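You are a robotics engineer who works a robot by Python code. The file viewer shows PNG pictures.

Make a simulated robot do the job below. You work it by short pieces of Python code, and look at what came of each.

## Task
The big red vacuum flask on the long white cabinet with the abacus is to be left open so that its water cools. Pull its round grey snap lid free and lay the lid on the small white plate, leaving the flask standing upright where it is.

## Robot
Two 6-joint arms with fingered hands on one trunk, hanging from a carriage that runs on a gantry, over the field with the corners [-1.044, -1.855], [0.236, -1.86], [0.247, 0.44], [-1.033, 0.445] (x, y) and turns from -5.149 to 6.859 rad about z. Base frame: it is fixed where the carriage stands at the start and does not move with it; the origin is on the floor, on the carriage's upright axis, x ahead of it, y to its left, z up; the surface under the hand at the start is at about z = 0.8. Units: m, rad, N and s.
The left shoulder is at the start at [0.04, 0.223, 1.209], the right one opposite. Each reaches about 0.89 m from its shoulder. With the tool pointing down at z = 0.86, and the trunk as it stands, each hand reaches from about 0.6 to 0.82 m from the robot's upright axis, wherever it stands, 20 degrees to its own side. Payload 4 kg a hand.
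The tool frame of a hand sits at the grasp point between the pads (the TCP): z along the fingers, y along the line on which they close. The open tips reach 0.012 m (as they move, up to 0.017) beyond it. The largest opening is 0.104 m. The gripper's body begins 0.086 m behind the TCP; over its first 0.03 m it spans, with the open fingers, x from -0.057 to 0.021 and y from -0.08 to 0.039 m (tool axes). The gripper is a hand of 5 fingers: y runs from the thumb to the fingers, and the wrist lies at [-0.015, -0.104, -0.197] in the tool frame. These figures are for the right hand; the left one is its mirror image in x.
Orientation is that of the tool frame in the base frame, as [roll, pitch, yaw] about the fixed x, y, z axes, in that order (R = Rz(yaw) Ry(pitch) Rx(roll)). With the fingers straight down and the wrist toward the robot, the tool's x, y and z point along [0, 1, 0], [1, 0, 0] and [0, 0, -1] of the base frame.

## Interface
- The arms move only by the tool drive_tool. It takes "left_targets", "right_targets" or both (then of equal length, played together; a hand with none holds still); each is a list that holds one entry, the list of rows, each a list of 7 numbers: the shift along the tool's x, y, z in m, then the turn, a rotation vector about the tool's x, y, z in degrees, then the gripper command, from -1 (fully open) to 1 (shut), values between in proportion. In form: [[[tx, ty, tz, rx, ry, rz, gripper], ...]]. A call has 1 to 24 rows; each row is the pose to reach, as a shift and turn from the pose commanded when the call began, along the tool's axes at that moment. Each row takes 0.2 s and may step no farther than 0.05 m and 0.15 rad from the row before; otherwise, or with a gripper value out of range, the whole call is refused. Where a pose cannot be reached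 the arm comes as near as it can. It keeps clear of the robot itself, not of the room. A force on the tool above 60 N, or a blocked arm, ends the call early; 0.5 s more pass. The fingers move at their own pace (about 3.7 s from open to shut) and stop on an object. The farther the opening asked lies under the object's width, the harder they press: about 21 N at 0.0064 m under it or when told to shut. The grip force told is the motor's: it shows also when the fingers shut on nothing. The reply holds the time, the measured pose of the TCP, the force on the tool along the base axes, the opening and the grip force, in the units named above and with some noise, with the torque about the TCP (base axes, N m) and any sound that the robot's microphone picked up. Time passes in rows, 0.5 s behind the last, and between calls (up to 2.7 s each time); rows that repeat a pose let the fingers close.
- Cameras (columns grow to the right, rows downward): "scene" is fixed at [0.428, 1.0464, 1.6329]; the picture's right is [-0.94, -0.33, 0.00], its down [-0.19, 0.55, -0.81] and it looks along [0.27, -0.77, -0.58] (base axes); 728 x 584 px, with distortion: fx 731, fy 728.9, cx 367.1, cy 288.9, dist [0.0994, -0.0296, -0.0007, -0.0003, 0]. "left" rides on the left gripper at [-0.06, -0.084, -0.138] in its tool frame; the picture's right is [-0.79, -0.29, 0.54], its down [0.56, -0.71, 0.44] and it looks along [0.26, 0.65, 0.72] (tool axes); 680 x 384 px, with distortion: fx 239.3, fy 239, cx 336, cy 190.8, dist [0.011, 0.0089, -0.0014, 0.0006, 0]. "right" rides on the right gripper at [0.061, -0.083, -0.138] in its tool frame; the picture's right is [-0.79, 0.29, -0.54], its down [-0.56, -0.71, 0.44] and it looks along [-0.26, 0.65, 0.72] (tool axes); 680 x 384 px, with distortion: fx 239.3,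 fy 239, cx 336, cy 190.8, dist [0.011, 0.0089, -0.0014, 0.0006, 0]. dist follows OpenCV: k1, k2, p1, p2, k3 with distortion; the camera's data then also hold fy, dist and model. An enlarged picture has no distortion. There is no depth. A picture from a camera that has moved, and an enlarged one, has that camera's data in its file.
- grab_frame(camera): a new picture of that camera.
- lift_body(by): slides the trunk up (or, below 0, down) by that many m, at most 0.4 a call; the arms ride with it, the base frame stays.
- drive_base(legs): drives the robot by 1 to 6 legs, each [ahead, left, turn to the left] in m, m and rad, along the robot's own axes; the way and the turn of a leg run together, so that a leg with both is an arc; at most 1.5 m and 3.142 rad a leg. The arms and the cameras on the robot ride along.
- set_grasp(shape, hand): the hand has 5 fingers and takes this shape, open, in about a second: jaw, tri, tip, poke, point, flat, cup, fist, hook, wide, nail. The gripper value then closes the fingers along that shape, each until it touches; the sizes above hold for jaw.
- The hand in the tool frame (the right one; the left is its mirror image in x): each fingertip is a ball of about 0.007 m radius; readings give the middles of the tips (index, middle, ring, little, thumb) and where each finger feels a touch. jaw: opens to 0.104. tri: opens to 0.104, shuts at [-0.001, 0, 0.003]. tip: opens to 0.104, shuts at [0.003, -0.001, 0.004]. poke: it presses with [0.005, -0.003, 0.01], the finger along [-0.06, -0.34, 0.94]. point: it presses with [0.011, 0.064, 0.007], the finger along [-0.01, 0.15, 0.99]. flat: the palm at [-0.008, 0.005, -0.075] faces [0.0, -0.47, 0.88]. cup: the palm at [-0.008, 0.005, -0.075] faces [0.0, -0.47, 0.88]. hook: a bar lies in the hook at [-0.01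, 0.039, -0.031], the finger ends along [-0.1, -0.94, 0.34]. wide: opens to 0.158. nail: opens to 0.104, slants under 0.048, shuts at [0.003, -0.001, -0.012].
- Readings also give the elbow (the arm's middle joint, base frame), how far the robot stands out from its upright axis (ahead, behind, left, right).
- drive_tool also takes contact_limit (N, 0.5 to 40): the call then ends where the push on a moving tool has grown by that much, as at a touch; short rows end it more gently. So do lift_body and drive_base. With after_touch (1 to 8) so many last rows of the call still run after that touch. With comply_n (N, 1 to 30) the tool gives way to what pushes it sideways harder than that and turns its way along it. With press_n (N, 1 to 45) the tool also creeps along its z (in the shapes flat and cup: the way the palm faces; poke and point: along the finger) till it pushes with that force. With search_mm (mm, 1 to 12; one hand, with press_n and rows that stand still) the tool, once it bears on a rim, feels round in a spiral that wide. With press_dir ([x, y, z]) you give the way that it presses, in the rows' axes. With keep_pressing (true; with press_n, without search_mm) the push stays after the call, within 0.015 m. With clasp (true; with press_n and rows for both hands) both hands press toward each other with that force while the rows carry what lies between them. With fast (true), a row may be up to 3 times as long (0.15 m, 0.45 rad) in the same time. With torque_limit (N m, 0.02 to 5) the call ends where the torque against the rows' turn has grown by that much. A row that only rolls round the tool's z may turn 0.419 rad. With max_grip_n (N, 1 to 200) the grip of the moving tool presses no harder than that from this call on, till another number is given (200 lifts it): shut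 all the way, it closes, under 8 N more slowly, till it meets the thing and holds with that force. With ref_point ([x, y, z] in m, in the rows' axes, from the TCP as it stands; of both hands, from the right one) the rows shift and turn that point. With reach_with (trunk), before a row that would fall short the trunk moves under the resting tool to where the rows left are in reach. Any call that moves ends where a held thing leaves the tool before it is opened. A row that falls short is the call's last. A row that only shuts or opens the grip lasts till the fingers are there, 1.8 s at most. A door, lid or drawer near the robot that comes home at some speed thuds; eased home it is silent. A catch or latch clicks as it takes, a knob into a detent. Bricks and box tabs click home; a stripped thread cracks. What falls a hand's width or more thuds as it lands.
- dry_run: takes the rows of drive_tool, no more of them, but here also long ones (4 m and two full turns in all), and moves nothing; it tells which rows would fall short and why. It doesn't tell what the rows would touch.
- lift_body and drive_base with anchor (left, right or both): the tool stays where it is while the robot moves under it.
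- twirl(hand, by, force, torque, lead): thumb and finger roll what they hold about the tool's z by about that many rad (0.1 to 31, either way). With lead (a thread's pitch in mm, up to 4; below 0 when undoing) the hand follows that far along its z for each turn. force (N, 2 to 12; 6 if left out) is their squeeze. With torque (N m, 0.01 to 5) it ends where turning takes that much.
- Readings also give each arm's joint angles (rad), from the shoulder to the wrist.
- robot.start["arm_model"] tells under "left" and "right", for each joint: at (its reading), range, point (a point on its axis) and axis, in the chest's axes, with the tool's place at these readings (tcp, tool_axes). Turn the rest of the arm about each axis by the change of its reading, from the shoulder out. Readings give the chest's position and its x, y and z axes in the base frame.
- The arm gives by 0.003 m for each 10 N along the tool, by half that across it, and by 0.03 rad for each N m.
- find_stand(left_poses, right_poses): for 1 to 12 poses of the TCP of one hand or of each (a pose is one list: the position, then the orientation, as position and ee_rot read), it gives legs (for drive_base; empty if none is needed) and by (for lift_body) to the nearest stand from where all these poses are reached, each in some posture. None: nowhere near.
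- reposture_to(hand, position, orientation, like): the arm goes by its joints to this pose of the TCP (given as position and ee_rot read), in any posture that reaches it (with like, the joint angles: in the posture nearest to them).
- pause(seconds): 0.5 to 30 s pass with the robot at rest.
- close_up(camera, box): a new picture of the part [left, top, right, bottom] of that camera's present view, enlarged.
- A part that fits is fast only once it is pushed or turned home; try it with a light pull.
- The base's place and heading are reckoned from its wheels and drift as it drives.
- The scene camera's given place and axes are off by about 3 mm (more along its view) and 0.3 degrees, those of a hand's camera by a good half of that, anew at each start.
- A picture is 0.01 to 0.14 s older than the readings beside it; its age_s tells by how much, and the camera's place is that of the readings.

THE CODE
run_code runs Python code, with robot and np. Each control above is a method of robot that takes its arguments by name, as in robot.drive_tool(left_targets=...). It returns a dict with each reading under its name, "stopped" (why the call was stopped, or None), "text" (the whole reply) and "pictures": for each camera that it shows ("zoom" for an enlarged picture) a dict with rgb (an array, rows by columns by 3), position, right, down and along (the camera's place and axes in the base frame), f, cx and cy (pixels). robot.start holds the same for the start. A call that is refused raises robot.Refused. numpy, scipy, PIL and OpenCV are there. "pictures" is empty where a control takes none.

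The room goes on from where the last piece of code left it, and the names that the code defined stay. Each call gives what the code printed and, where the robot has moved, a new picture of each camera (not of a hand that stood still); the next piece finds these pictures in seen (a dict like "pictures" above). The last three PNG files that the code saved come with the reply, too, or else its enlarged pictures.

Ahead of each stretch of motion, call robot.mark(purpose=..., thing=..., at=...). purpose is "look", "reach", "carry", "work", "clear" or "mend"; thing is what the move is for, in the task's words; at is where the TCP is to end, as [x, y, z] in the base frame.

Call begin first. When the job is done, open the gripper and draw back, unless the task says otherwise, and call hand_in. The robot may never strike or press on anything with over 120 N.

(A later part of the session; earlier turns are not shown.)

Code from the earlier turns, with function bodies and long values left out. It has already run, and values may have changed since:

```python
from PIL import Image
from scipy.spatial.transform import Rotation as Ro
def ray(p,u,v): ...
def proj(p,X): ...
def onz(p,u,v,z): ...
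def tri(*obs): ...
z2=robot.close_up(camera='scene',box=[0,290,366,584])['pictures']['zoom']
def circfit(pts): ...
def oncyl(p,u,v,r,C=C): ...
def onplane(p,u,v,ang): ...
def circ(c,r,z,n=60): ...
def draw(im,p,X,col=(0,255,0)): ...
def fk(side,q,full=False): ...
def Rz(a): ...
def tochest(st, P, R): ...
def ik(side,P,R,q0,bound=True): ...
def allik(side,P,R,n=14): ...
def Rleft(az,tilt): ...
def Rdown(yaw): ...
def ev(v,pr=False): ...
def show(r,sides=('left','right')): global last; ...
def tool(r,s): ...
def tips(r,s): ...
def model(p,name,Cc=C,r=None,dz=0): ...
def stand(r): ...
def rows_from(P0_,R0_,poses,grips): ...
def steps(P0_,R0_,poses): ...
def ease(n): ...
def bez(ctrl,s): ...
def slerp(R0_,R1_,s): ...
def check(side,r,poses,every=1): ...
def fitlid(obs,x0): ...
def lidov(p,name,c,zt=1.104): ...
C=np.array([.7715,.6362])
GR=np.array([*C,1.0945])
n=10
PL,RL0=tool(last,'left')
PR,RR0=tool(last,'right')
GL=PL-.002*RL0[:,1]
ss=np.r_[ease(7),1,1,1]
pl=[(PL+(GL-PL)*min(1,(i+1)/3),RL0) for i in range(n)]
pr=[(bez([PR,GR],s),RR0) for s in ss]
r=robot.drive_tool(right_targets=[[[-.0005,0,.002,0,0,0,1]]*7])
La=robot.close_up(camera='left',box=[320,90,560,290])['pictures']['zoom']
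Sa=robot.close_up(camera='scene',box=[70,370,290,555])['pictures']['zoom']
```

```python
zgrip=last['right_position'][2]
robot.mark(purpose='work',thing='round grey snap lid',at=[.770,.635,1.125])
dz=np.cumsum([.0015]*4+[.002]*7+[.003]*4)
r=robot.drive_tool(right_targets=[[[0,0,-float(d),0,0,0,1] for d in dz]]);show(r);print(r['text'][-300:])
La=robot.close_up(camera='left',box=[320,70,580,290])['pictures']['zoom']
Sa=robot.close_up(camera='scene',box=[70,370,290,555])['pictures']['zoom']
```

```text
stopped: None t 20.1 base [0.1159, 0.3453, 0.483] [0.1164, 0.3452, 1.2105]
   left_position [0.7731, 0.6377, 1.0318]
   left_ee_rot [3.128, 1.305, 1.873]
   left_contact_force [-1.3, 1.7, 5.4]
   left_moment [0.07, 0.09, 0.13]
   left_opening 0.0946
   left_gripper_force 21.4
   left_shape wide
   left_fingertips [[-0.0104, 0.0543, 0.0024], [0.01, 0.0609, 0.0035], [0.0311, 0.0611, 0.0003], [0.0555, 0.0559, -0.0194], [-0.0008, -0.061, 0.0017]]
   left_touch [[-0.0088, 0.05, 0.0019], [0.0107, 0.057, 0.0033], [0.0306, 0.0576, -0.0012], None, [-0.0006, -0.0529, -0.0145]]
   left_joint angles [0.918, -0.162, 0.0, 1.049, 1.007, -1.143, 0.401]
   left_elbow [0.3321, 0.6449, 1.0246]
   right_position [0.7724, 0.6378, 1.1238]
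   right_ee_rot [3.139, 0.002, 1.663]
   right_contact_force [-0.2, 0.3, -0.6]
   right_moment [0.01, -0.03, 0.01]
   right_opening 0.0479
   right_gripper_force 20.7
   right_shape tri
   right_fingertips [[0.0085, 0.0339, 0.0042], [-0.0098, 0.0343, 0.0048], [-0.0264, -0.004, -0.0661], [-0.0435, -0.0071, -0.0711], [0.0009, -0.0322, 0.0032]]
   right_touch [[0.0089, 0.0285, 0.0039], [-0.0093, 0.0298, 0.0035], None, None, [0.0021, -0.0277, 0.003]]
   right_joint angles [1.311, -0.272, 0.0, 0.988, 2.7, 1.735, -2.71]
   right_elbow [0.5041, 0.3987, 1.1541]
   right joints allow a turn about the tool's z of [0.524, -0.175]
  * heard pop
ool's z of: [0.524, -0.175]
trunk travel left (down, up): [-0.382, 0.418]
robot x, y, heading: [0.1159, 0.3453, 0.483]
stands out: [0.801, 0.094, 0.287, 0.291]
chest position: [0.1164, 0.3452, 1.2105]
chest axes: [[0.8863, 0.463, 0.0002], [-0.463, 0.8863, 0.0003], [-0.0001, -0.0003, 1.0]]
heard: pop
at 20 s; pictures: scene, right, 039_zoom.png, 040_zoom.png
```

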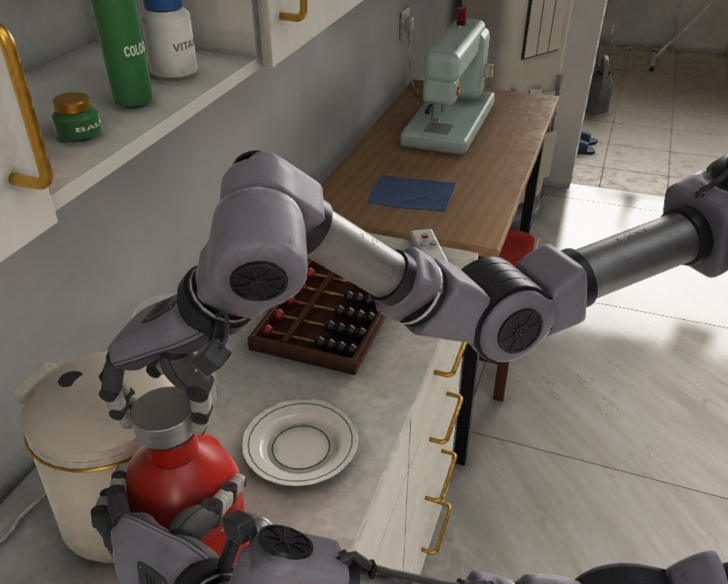

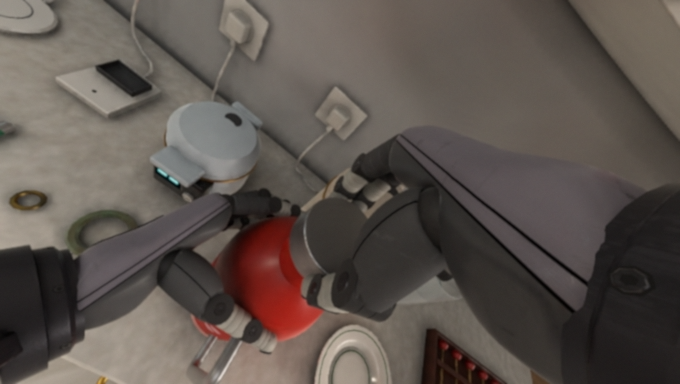

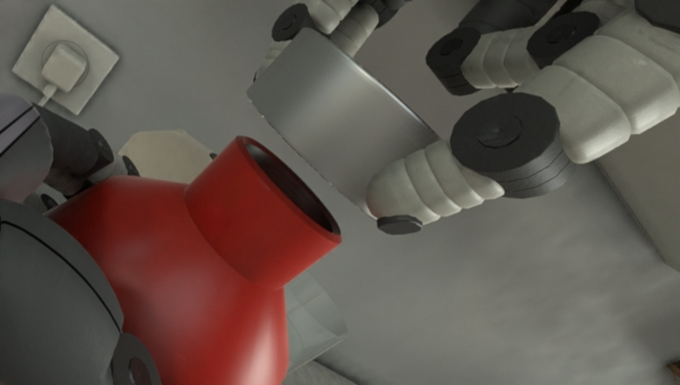

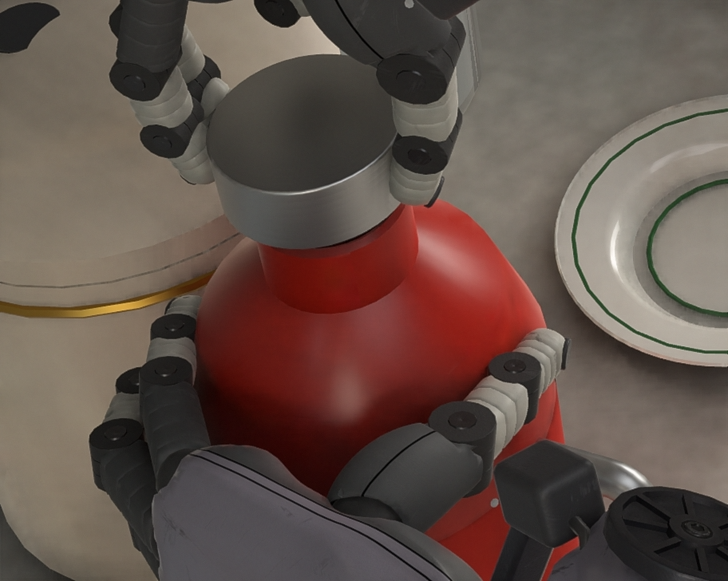

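```python
PL,RL0=tool(last,'left');PR,RR0=tool(last,'right')
PP=np.array([.766,.365,.84]);RP=Rdown(-33)
n=20
pr=[(bez([PR,PR+[0,-.07,.04],[.76,.40,1.14],[.766,.365,1.02],PP],s),slerp(RR0,RP,min(1,s*1.25))) for s in ease(n)]
pl=[(PL-.13*RL0[:,2]*s,RL0) for s in np.r_[np.zeros(11),ease(9)]]
print(steps(PR,RR0,pr));check('right',last,pr,2)
rl=rows_from(PL,RL0,pl,-1);rr=rows_from(PR,RR0,pr,1)
d=robot.dry_run(left_targets=[rl],right_targets=[rr]);print(d['text'])
if 'fall short' not in d['text']:
    robot.mark(purpose='carry',thing='round grey snap lid',at=PP.tolist())
    r=robot.drive_tool(left_targets=[rl],right_targets=[rr]);show(r)
```

```text
(np.float64(0.031654929055758625), 0.05519732431322579)
right 0 [0.7724 0.6313 1.1272] [ 1.3  -0.27  0.    1.02  2.69  1.76 -2.71] 0.0 0.13
right 2 [0.7719 0.6078 1.1352] [ 1.27 -0.25  0.    1.13  2.66  1.83 -2.72] 0.0 0.15
right 4 [0.7705 0.5697 1.1396] [ 1.22 -0.22  0.    1.28  2.61  1.93 -2.74] 0.0 0.08
right 6 [0.7685 0.5209 1.1338] [ 1.14 -0.17  0.    1.46  2.56  2.03 -2.77] 0.0 -0.02
right 8 [0.7665 0.4695 1.113 ] [ 1.04 -0.1   0.    1.62  2.54  2.1  -2.77] 0.0 -0.09
right 10 [0.7652 0.4249 1.0752] [ 0.92 -0.03  0.    1.74  2.54  2.12 -2.72] 0.0 -0.12
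right 12 [0.7649 0.3929 1.0229] [ 0.8   0.03  0.    1.79  2.56  2.1  -2.61] 0.0 -0.09
right 14 [0.7653 0.3747 0.9624] [ 0.68  0.06  0.    1.79  2.59  2.03 -2.47] 0.0 -0.02
right 16 [0.7658 0.3671 0.9031] [ 0.57  0.09  0.    1.75  2.64  1.91 -2.38] 0.0 0.1
right 18 [0.766  0.3651 0.8558] [ 0.51  0.09  0.    1.69  2.66  1.8  -2.32] 0.0 0.2
right 19 [0.766 0.365 0.84 ] [ 0.49  0.09  0.    1.66  2.67  1.77 -2.3 ] 0.0 0.2
right hand would fall short: row 7, 8, 9, 10, 11, 12, 13, 14, 15 (row 7: joint 5 at its end (1 is at the shoulder); short by 0.01 m and 0.017 rad; another posture of the arm reaches the last pose; with reach_with the robot looks for a place from which the rows are in reach)
left fingertips at the last pose, as now bent (base frame): [[0.788, 0.767, 1.073], [0.793, 0.774, 1.053], [0.79, 0.782, 1.033], [0.778, 0.804, 1.015], [0.677, 0.736, 1.064]]
right fingertips at the last pose, as now bent (base frame): [[0.797, 0.354, 0.837], [0.786, 0.338, 0.837], [0.745, 0.345, 0.907], [0.734, 0.333, 0.912], [0.737, 0.384, 0.838]]
at 20 s; pictures: scene
```

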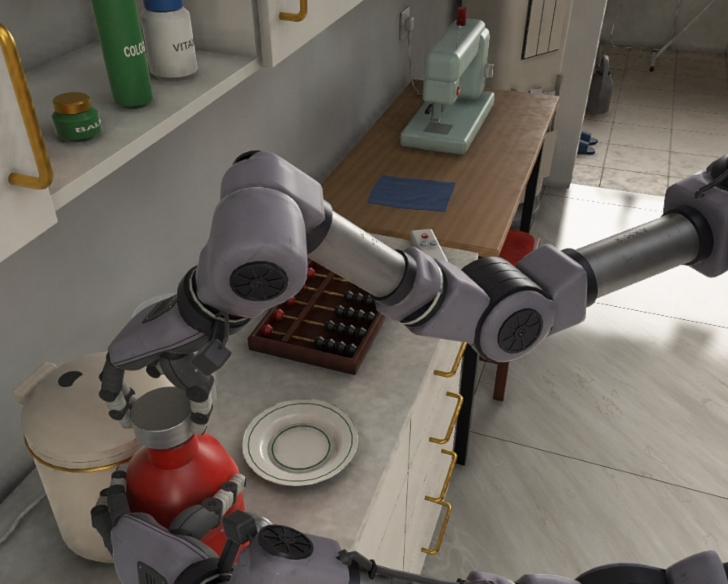

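```python
def lean(s): return Ro.from_euler('x',-np.radians(14)*np.sin(np.pi*np.clip((s-.08)/.92,0,1))**1.3).as_matrix()
pr=[(bez([PR,PR+[0,-.07,.035],[.775,.40,1.13],[.77,.365,1.01],PP],s),slerp(RR0,RP,min(1,s*1.1))@lean(s)) for s in ease(n)]
print(steps(PR,RR0,pr));check('right',last,pr,2)
rr=rows_from(PR,RR0,pr,1)
d=robot.dry_run(left_targets=[rl],right_targets=[rr]);print(d['text'])
if 'fall short' not in d['text']:
    robot.mark(purpose='carry',thing='round grey snap lid',at=PP.tolist())
    r=robot.drive_tool(left_targets=[rl],right_targets=[rr]);show(r)
```

```text
(np.float64(0.030993826664059795), 0.06245267144923395)
right 0 [0.7724 0.6313 1.1267] [ 1.3  -0.27  0.    1.03  2.69  1.76 -2.72] 0.0 0.14
right 2 [0.7725 0.6078 1.1334] [ 1.26 -0.25  0.    1.13  2.66  1.83 -2.73] 0.0 0.15
right 4 [0.7727 0.5697 1.1359] [ 1.16 -0.24  0.    1.35  2.57  1.88 -2.78] 0.0 0.13
right 6 [0.7729 0.5209 1.1283] [ 1.04 -0.23  0.    1.59  2.46  1.89 -2.84] 0.0 0.11
right 8 [0.7727 0.4695 1.106 ] [ 0.9  -0.19  0.    1.78  2.39  1.87 -2.87] 0.0 0.13
right 10 [0.7719 0.4249 1.0675] [ 0.78 -0.13  0.    1.89  2.37  1.86 -2.82] 0.0 0.14
right 12 [0.7706 0.3929 1.0157] [ 0.68 -0.05  0.    1.91  2.42  1.88 -2.7 ] 0.0 0.13
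right 14 [0.769  0.3747 0.9568] [ 0.6   0.02  0.    1.85  2.5   1.89 -2.55] 0.0 0.12
right 16 [0.7675 0.3671 0.8999] [ 0.55  0.06  0.    1.76  2.58  1.86 -2.4 ] 0.0 0.14
right 18 [0.7664 0.3651 0.855 ] [ 0.5   0.08  0.    1.69  2.65  1.8  -2.32] 0.0 0.21
right 19 [0.766 0.365 0.84 ] [ 0.49  0.09  0.    1.66  2.67  1.77 -2.3 ] 0.0 0.2
every row is in reach
left fingertips at the last pose, as now bent (base frame): [[0.788, 0.767, 1.073], [0.793, 0.774, 1.053], [0.79, 0.782, 1.033], [0.778, 0.804, 1.015], [0.677, 0.736, 1.064]]
right fingertips at the last pose, as now bent (base frame): [[0.797, 0.354, 0.837], [0.786, 0.338, 0.837], [0.745, 0.345, 0.907], [0.734, 0.333, 0.912], [0.737, 0.384, 0.838]]
stopped: None t 25.8 base [0.1159, 0.3453, 0.483] [0.1163, 0.3448, 1.2104]
   left_position [0.7346, 0.7564, 1.0626]
   left_ee_rot [3.128, 1.305, 1.873]
   left_contact_force [0.3, -0.6, 0.0]
   left_moment [-0.02, 0.04, 0.0]
   left_opening 0.1564
   left_gripper_force 0.0
   left_shape wide
   left_fingertips [[-0.0136, 0.0848, -0.0174], [0.0102, 0.0853, -0.016], [0.0334, 0.0861, -0.0191], [0.0607, 0.0777, -0.0402], [-0.0005, -0.0847, -0.0138]]
   left_joint angles [1.031, 0.073, 0.0, 0.944, 1.225, -1.257, 0.351]
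   left_elbow [0.3142, 0.7263, 1.0585]
   left joints allow a turn about the tool's z of [0.349, -1.047]
   right_position [0.7652, 0.3638, 0.8427]
   right_ee_rot [-3.138, 0.001, 0.987]
   right_contact_force [0.1, -0.5, 0.0]
   right_moment [0.0, 0.01, 0.0]
   right_opening 0.0477
   right_gripper_force 21.2
   right_shape tri
   right_fingertips [[0.0095, 0.033, 0.0042], [-0.0098, 0.0343, 0.0048], [-0.0264, -0.004, -0.0661], [-0.0435, -0.0071, -0.0711], [-0.0004, -0.0328, 0.0031]]
   right_touch [[0.0092, 0.0284, 0.0036], [-0.0095, 0.0305, 0.0035], None, None, [0.0003, -0.0281, 0.0021]]
   right_joint angles [0.492, 0.084, 0.0, 1.669, 2.66, 1.78, -2.297]
   right_elbow [0.4347, 0.2282, 0.9205]
   right joints allow a turn about the tool's z of [0.524, -0.175]
at 26 s; pictures: scene, right, left
```

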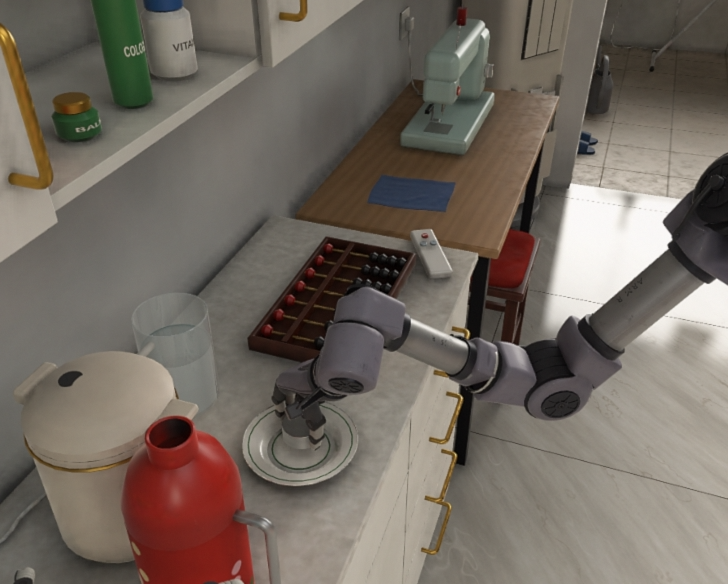

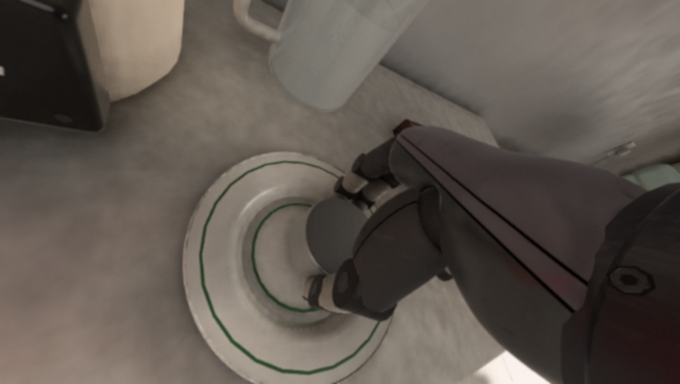

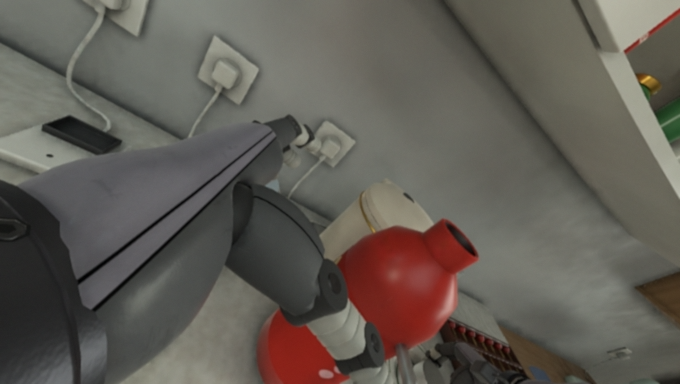

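```python
p=seen['right']
ring=[(309,205),(290,204),(268,216),(255,238),(253,262),(262,287),(280,304),(300,309)]
for z in(.803,.806,.809):print(z,circfit([onz(p,u,v,z) for u,v in ring]),circfit([onz(z2,u,v,z) for u,v in [(535,318),(548,288),(595,270),(635,283),(649,310),(635,340),(590,356),(550,345)]]))
c,_=circfit([onz(p,u,v,.805) for u,v in ring])
lid,_=circfit([onz(p,u,v,last['right_position'][2]+.0105) for u,v in[(306,235),(312,210),(333,196),(355,204),(312,259),(328,273)]]);print('lid',lid)
PR,RR0=tool(last,'right');dxy=np.clip(c[:2]-lid[:2],-.006,.006);print(dxy)
zs_=np.cumsum([.004]*4+[.002]*9)
pr=[(PR+np.r_[dxy*min(1,(i+1)/3),-d],RR0) for i,d in enumerate(zs_)]
robot.mark(purpose='carry',thing='round grey snap lid',at=[*map(float,PR[:2]+dxy),.818])
r=robot.drive_tool(right_targets=[rows_from(PR,RR0,pr,1)],contact_limit=2.5);show(r,('right',))
Sa=robot.close_up(camera='scene',box=[220,365,380,495])['pictures']['zoom']
```

```text
0.803 (array([0.7656, 0.3648, 0.0431]), np.float64(0.0007228506301816401)) (array([0.7733, 0.3631, 0.0429]), np.float64(0.0004898744902693333))
0.806 (array([0.765 , 0.3664, 0.0423]), np.float64(0.0007105781234464231)) (array([0.772 , 0.3656, 0.0428]), np.float64(0.0004881036462881308))
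0.809 (array([0.7644, 0.368 , 0.0416]), np.float64(0.0006983056171980875)) (array([0.7708, 0.368 , 0.0426]), np.float64(0.0004863328022985114))
lid [0.7635 0.3613 0.0293]
[0.0016 0.0046]
stopped: stopped in row 11 (right hand): the force on the tool changed by as much as was asked; the commanded pose now lies on the row's line, as far along as the tool got t 28.4 base [0.1159, 0.3453, 0.483] [0.1163, 0.3448, 1.2104]
   right_position [0.7654, 0.3707, 0.8176]
   right_ee_rot [-3.139, 0.001, 0.987]
   right_contact_force [-1.1, -1.1, 2.2]
   right_moment [0.0, -0.03, -0.03]
   right_opening 0.0475
   right_gripper_force 21.2
   right_shape tri
   right_fingertips [[0.0095, 0.033, 0.0042], [-0.0106, 0.033, 0.0036], [-0.0264, -0.004, -0.0661], [-0.0435, -0.0071, -0.0711], [-0.0004, -0.0328, 0.0031]]
   right_touch [[0.0075, 0.0298, 0.0035], [-0.0095, 0.0286, 0.0039], None, None, [0.0012, -0.0275, 0.002]]
   right_joint angles [0.475, 0.066, 0.0, 1.611, 2.649, 1.716, -2.26]
   right_elbow [0.429, 0.23, 0.9173]
   right joints allow a turn about the tool's z of [0.698, -0.175]
  * stopped in row 11 (right hand) the force on the tool changed by as much as was asked; the commanded pose now lies on the row's line, as far along as the tool got
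at 28 s; pictures: scene, right, 048_zoom.png
```

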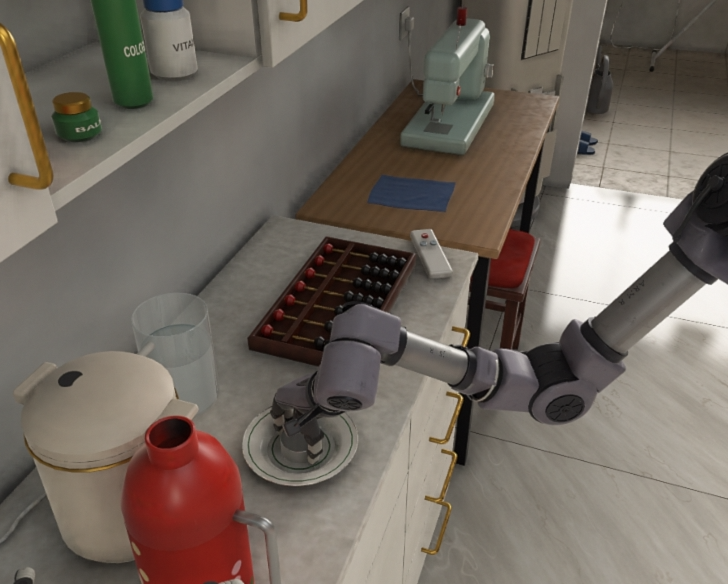

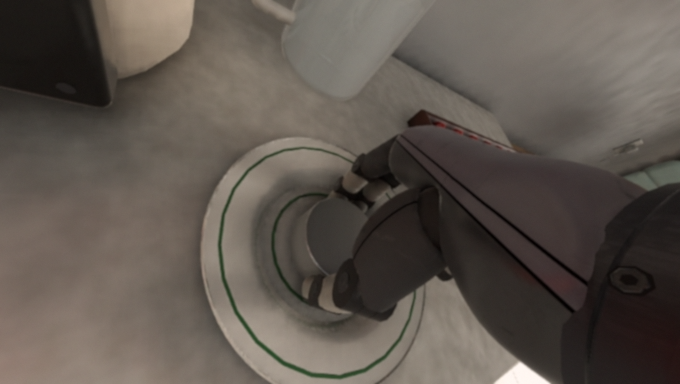

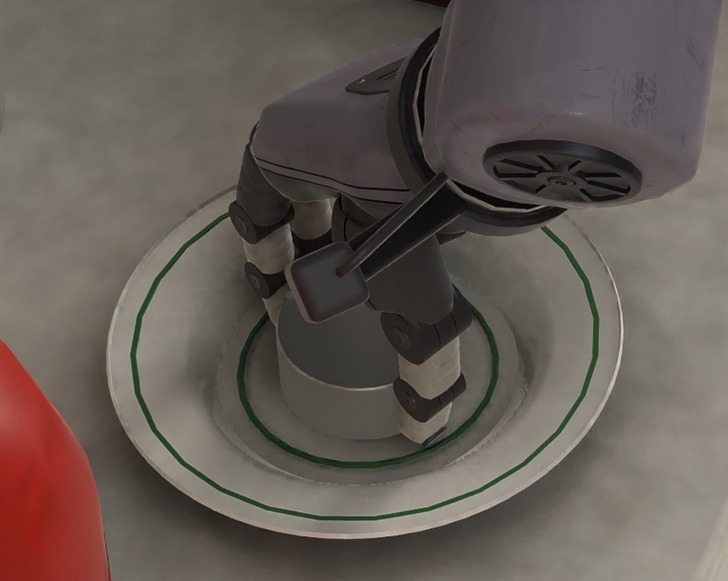

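```python
PR,RR0=tool(last,'right')
PE=PR+[-.02,-.02,.14];RE=RR0@Ro.from_euler('x',-np.radians(10)).as_matrix()
pr=[(PR,RR0)]*4+[(bez([PR,PR+[0,0,.08],PE],s),slerp(RR0,RE,s*s)) for s in ease(9)]
g=[-.33]*6+[-1]*7
rr=rows_from(PR,RR0,pr,g)
d=robot.dry_run(right_targets=[rr]);print(d['text'])
if 'fall short' not in d['text']:
    robot.mark(purpose='clear',thing='round grey snap lid',at=PE.tolist())
    r=robot.drive_tool(right_targets=[rr]);show(r)
    Sf=robot.close_up(camera='scene',box=[0,290,366,584])['pictures']['zoom']
    Image.fromarray(Sf['rgb']).save('a.png')
    Image.fromarray((.5*Sf['rgb']+.5*z2['rgb']).astype(np.uint8)).save('b.png')
```

```text
every row is in reach
right fingertips at the last pose, as now bent (base frame): [[0.778, 0.339, 0.959], [0.767, 0.323, 0.959], [0.718, 0.336, 1.021], [0.706, 0.324, 1.026], [0.718, 0.367, 0.948]]
stopped: None t 32.5 base [0.1159, 0.3453, 0.483] [0.1163, 0.3448, 1.2104]
   left_position [0.7346, 0.7564, 1.0627]
   left_ee_rot [3.128, 1.305, 1.873]
   left_contact_force [0.1, 0.0, 0.3]
   left_moment [0.0, -0.01, 0.01]
   left_opening 0.1564
   left_gripper_force 0.0
   left_shape wide
   left_fingertips [[-0.0136, 0.0848, -0.0174], [0.0102, 0.0853, -0.016], [0.0334, 0.0861, -0.0191], [0.0607, 0.0777, -0.0402], [-0.0005, -0.0847, -0.0138]]
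   left_joint angles [1.031, 0.073, 0.0, 0.944, 1.225, -1.257, 0.351]
   left_elbow [0.3142, 0.7263, 1.0585]
   right_position [0.7443, 0.3506, 0.9576]
   right_ee_rot [2.972, -0.002, 0.988]
   right_contact_force [-0.7, -0.3, -0.3]
   right_moment [-0.03, 0.01, -0.01]
   right_opening 0.0993
   right_gripper_force 0.1
   right_shape tri
   right_fingertips [[0.0114, 0.0578, 0.0026], [-0.0092, 0.0588, 0.0041], [-0.0261, -0.0069, -0.0565], [-0.0423, -0.0107, -0.061], [-0.0006, -0.0603, 0.0014]]
   right_joint angles [0.527, -0.012, 0.0, 1.986, 2.384, 1.923, -2.564]
   right_elbow [0.4314, 0.2604, 0.9283]
   right joints allow a turn about the tool's z of [0.349, -0.349]
at 33 s; pictures: scene, right, a.png, b.png
```

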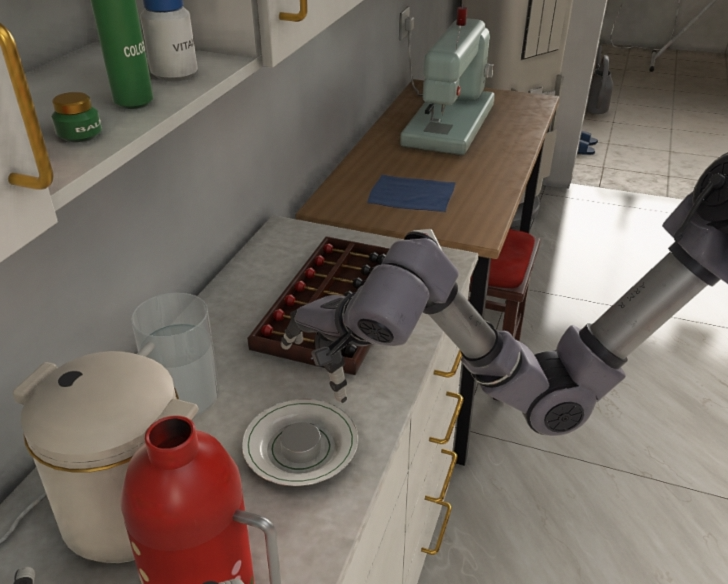

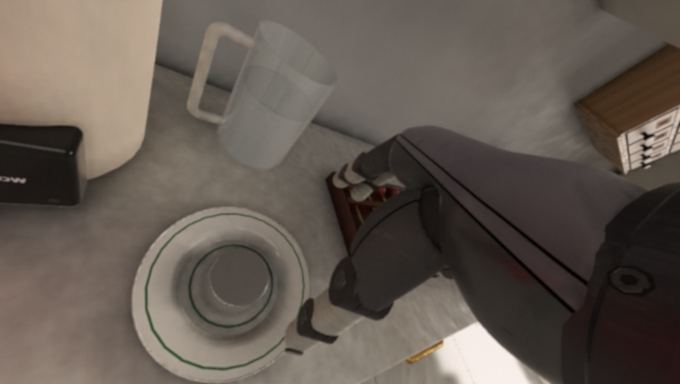

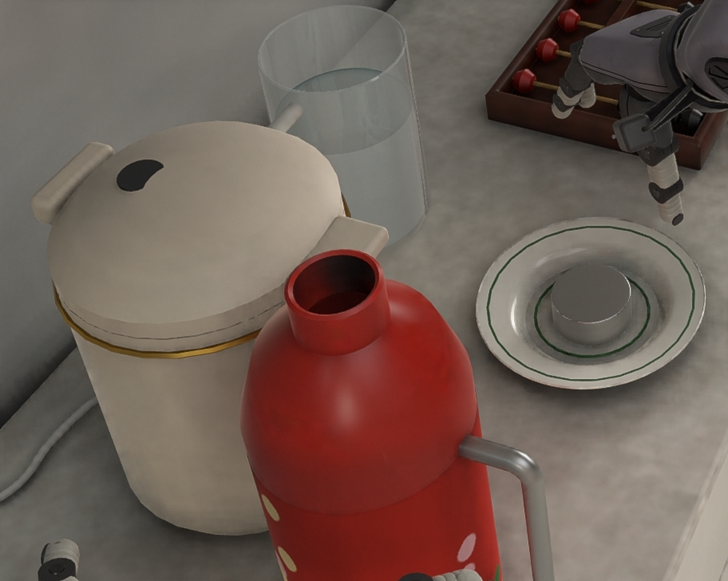

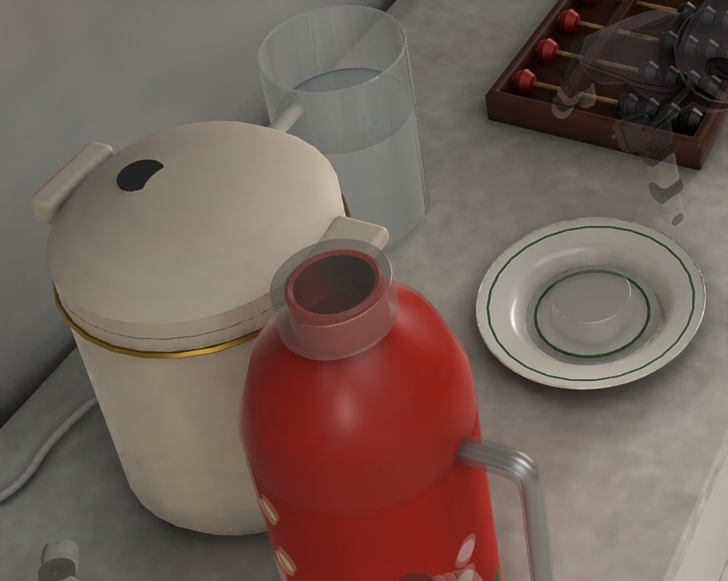

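Request:
hand_in()

```text
Handed in.
```

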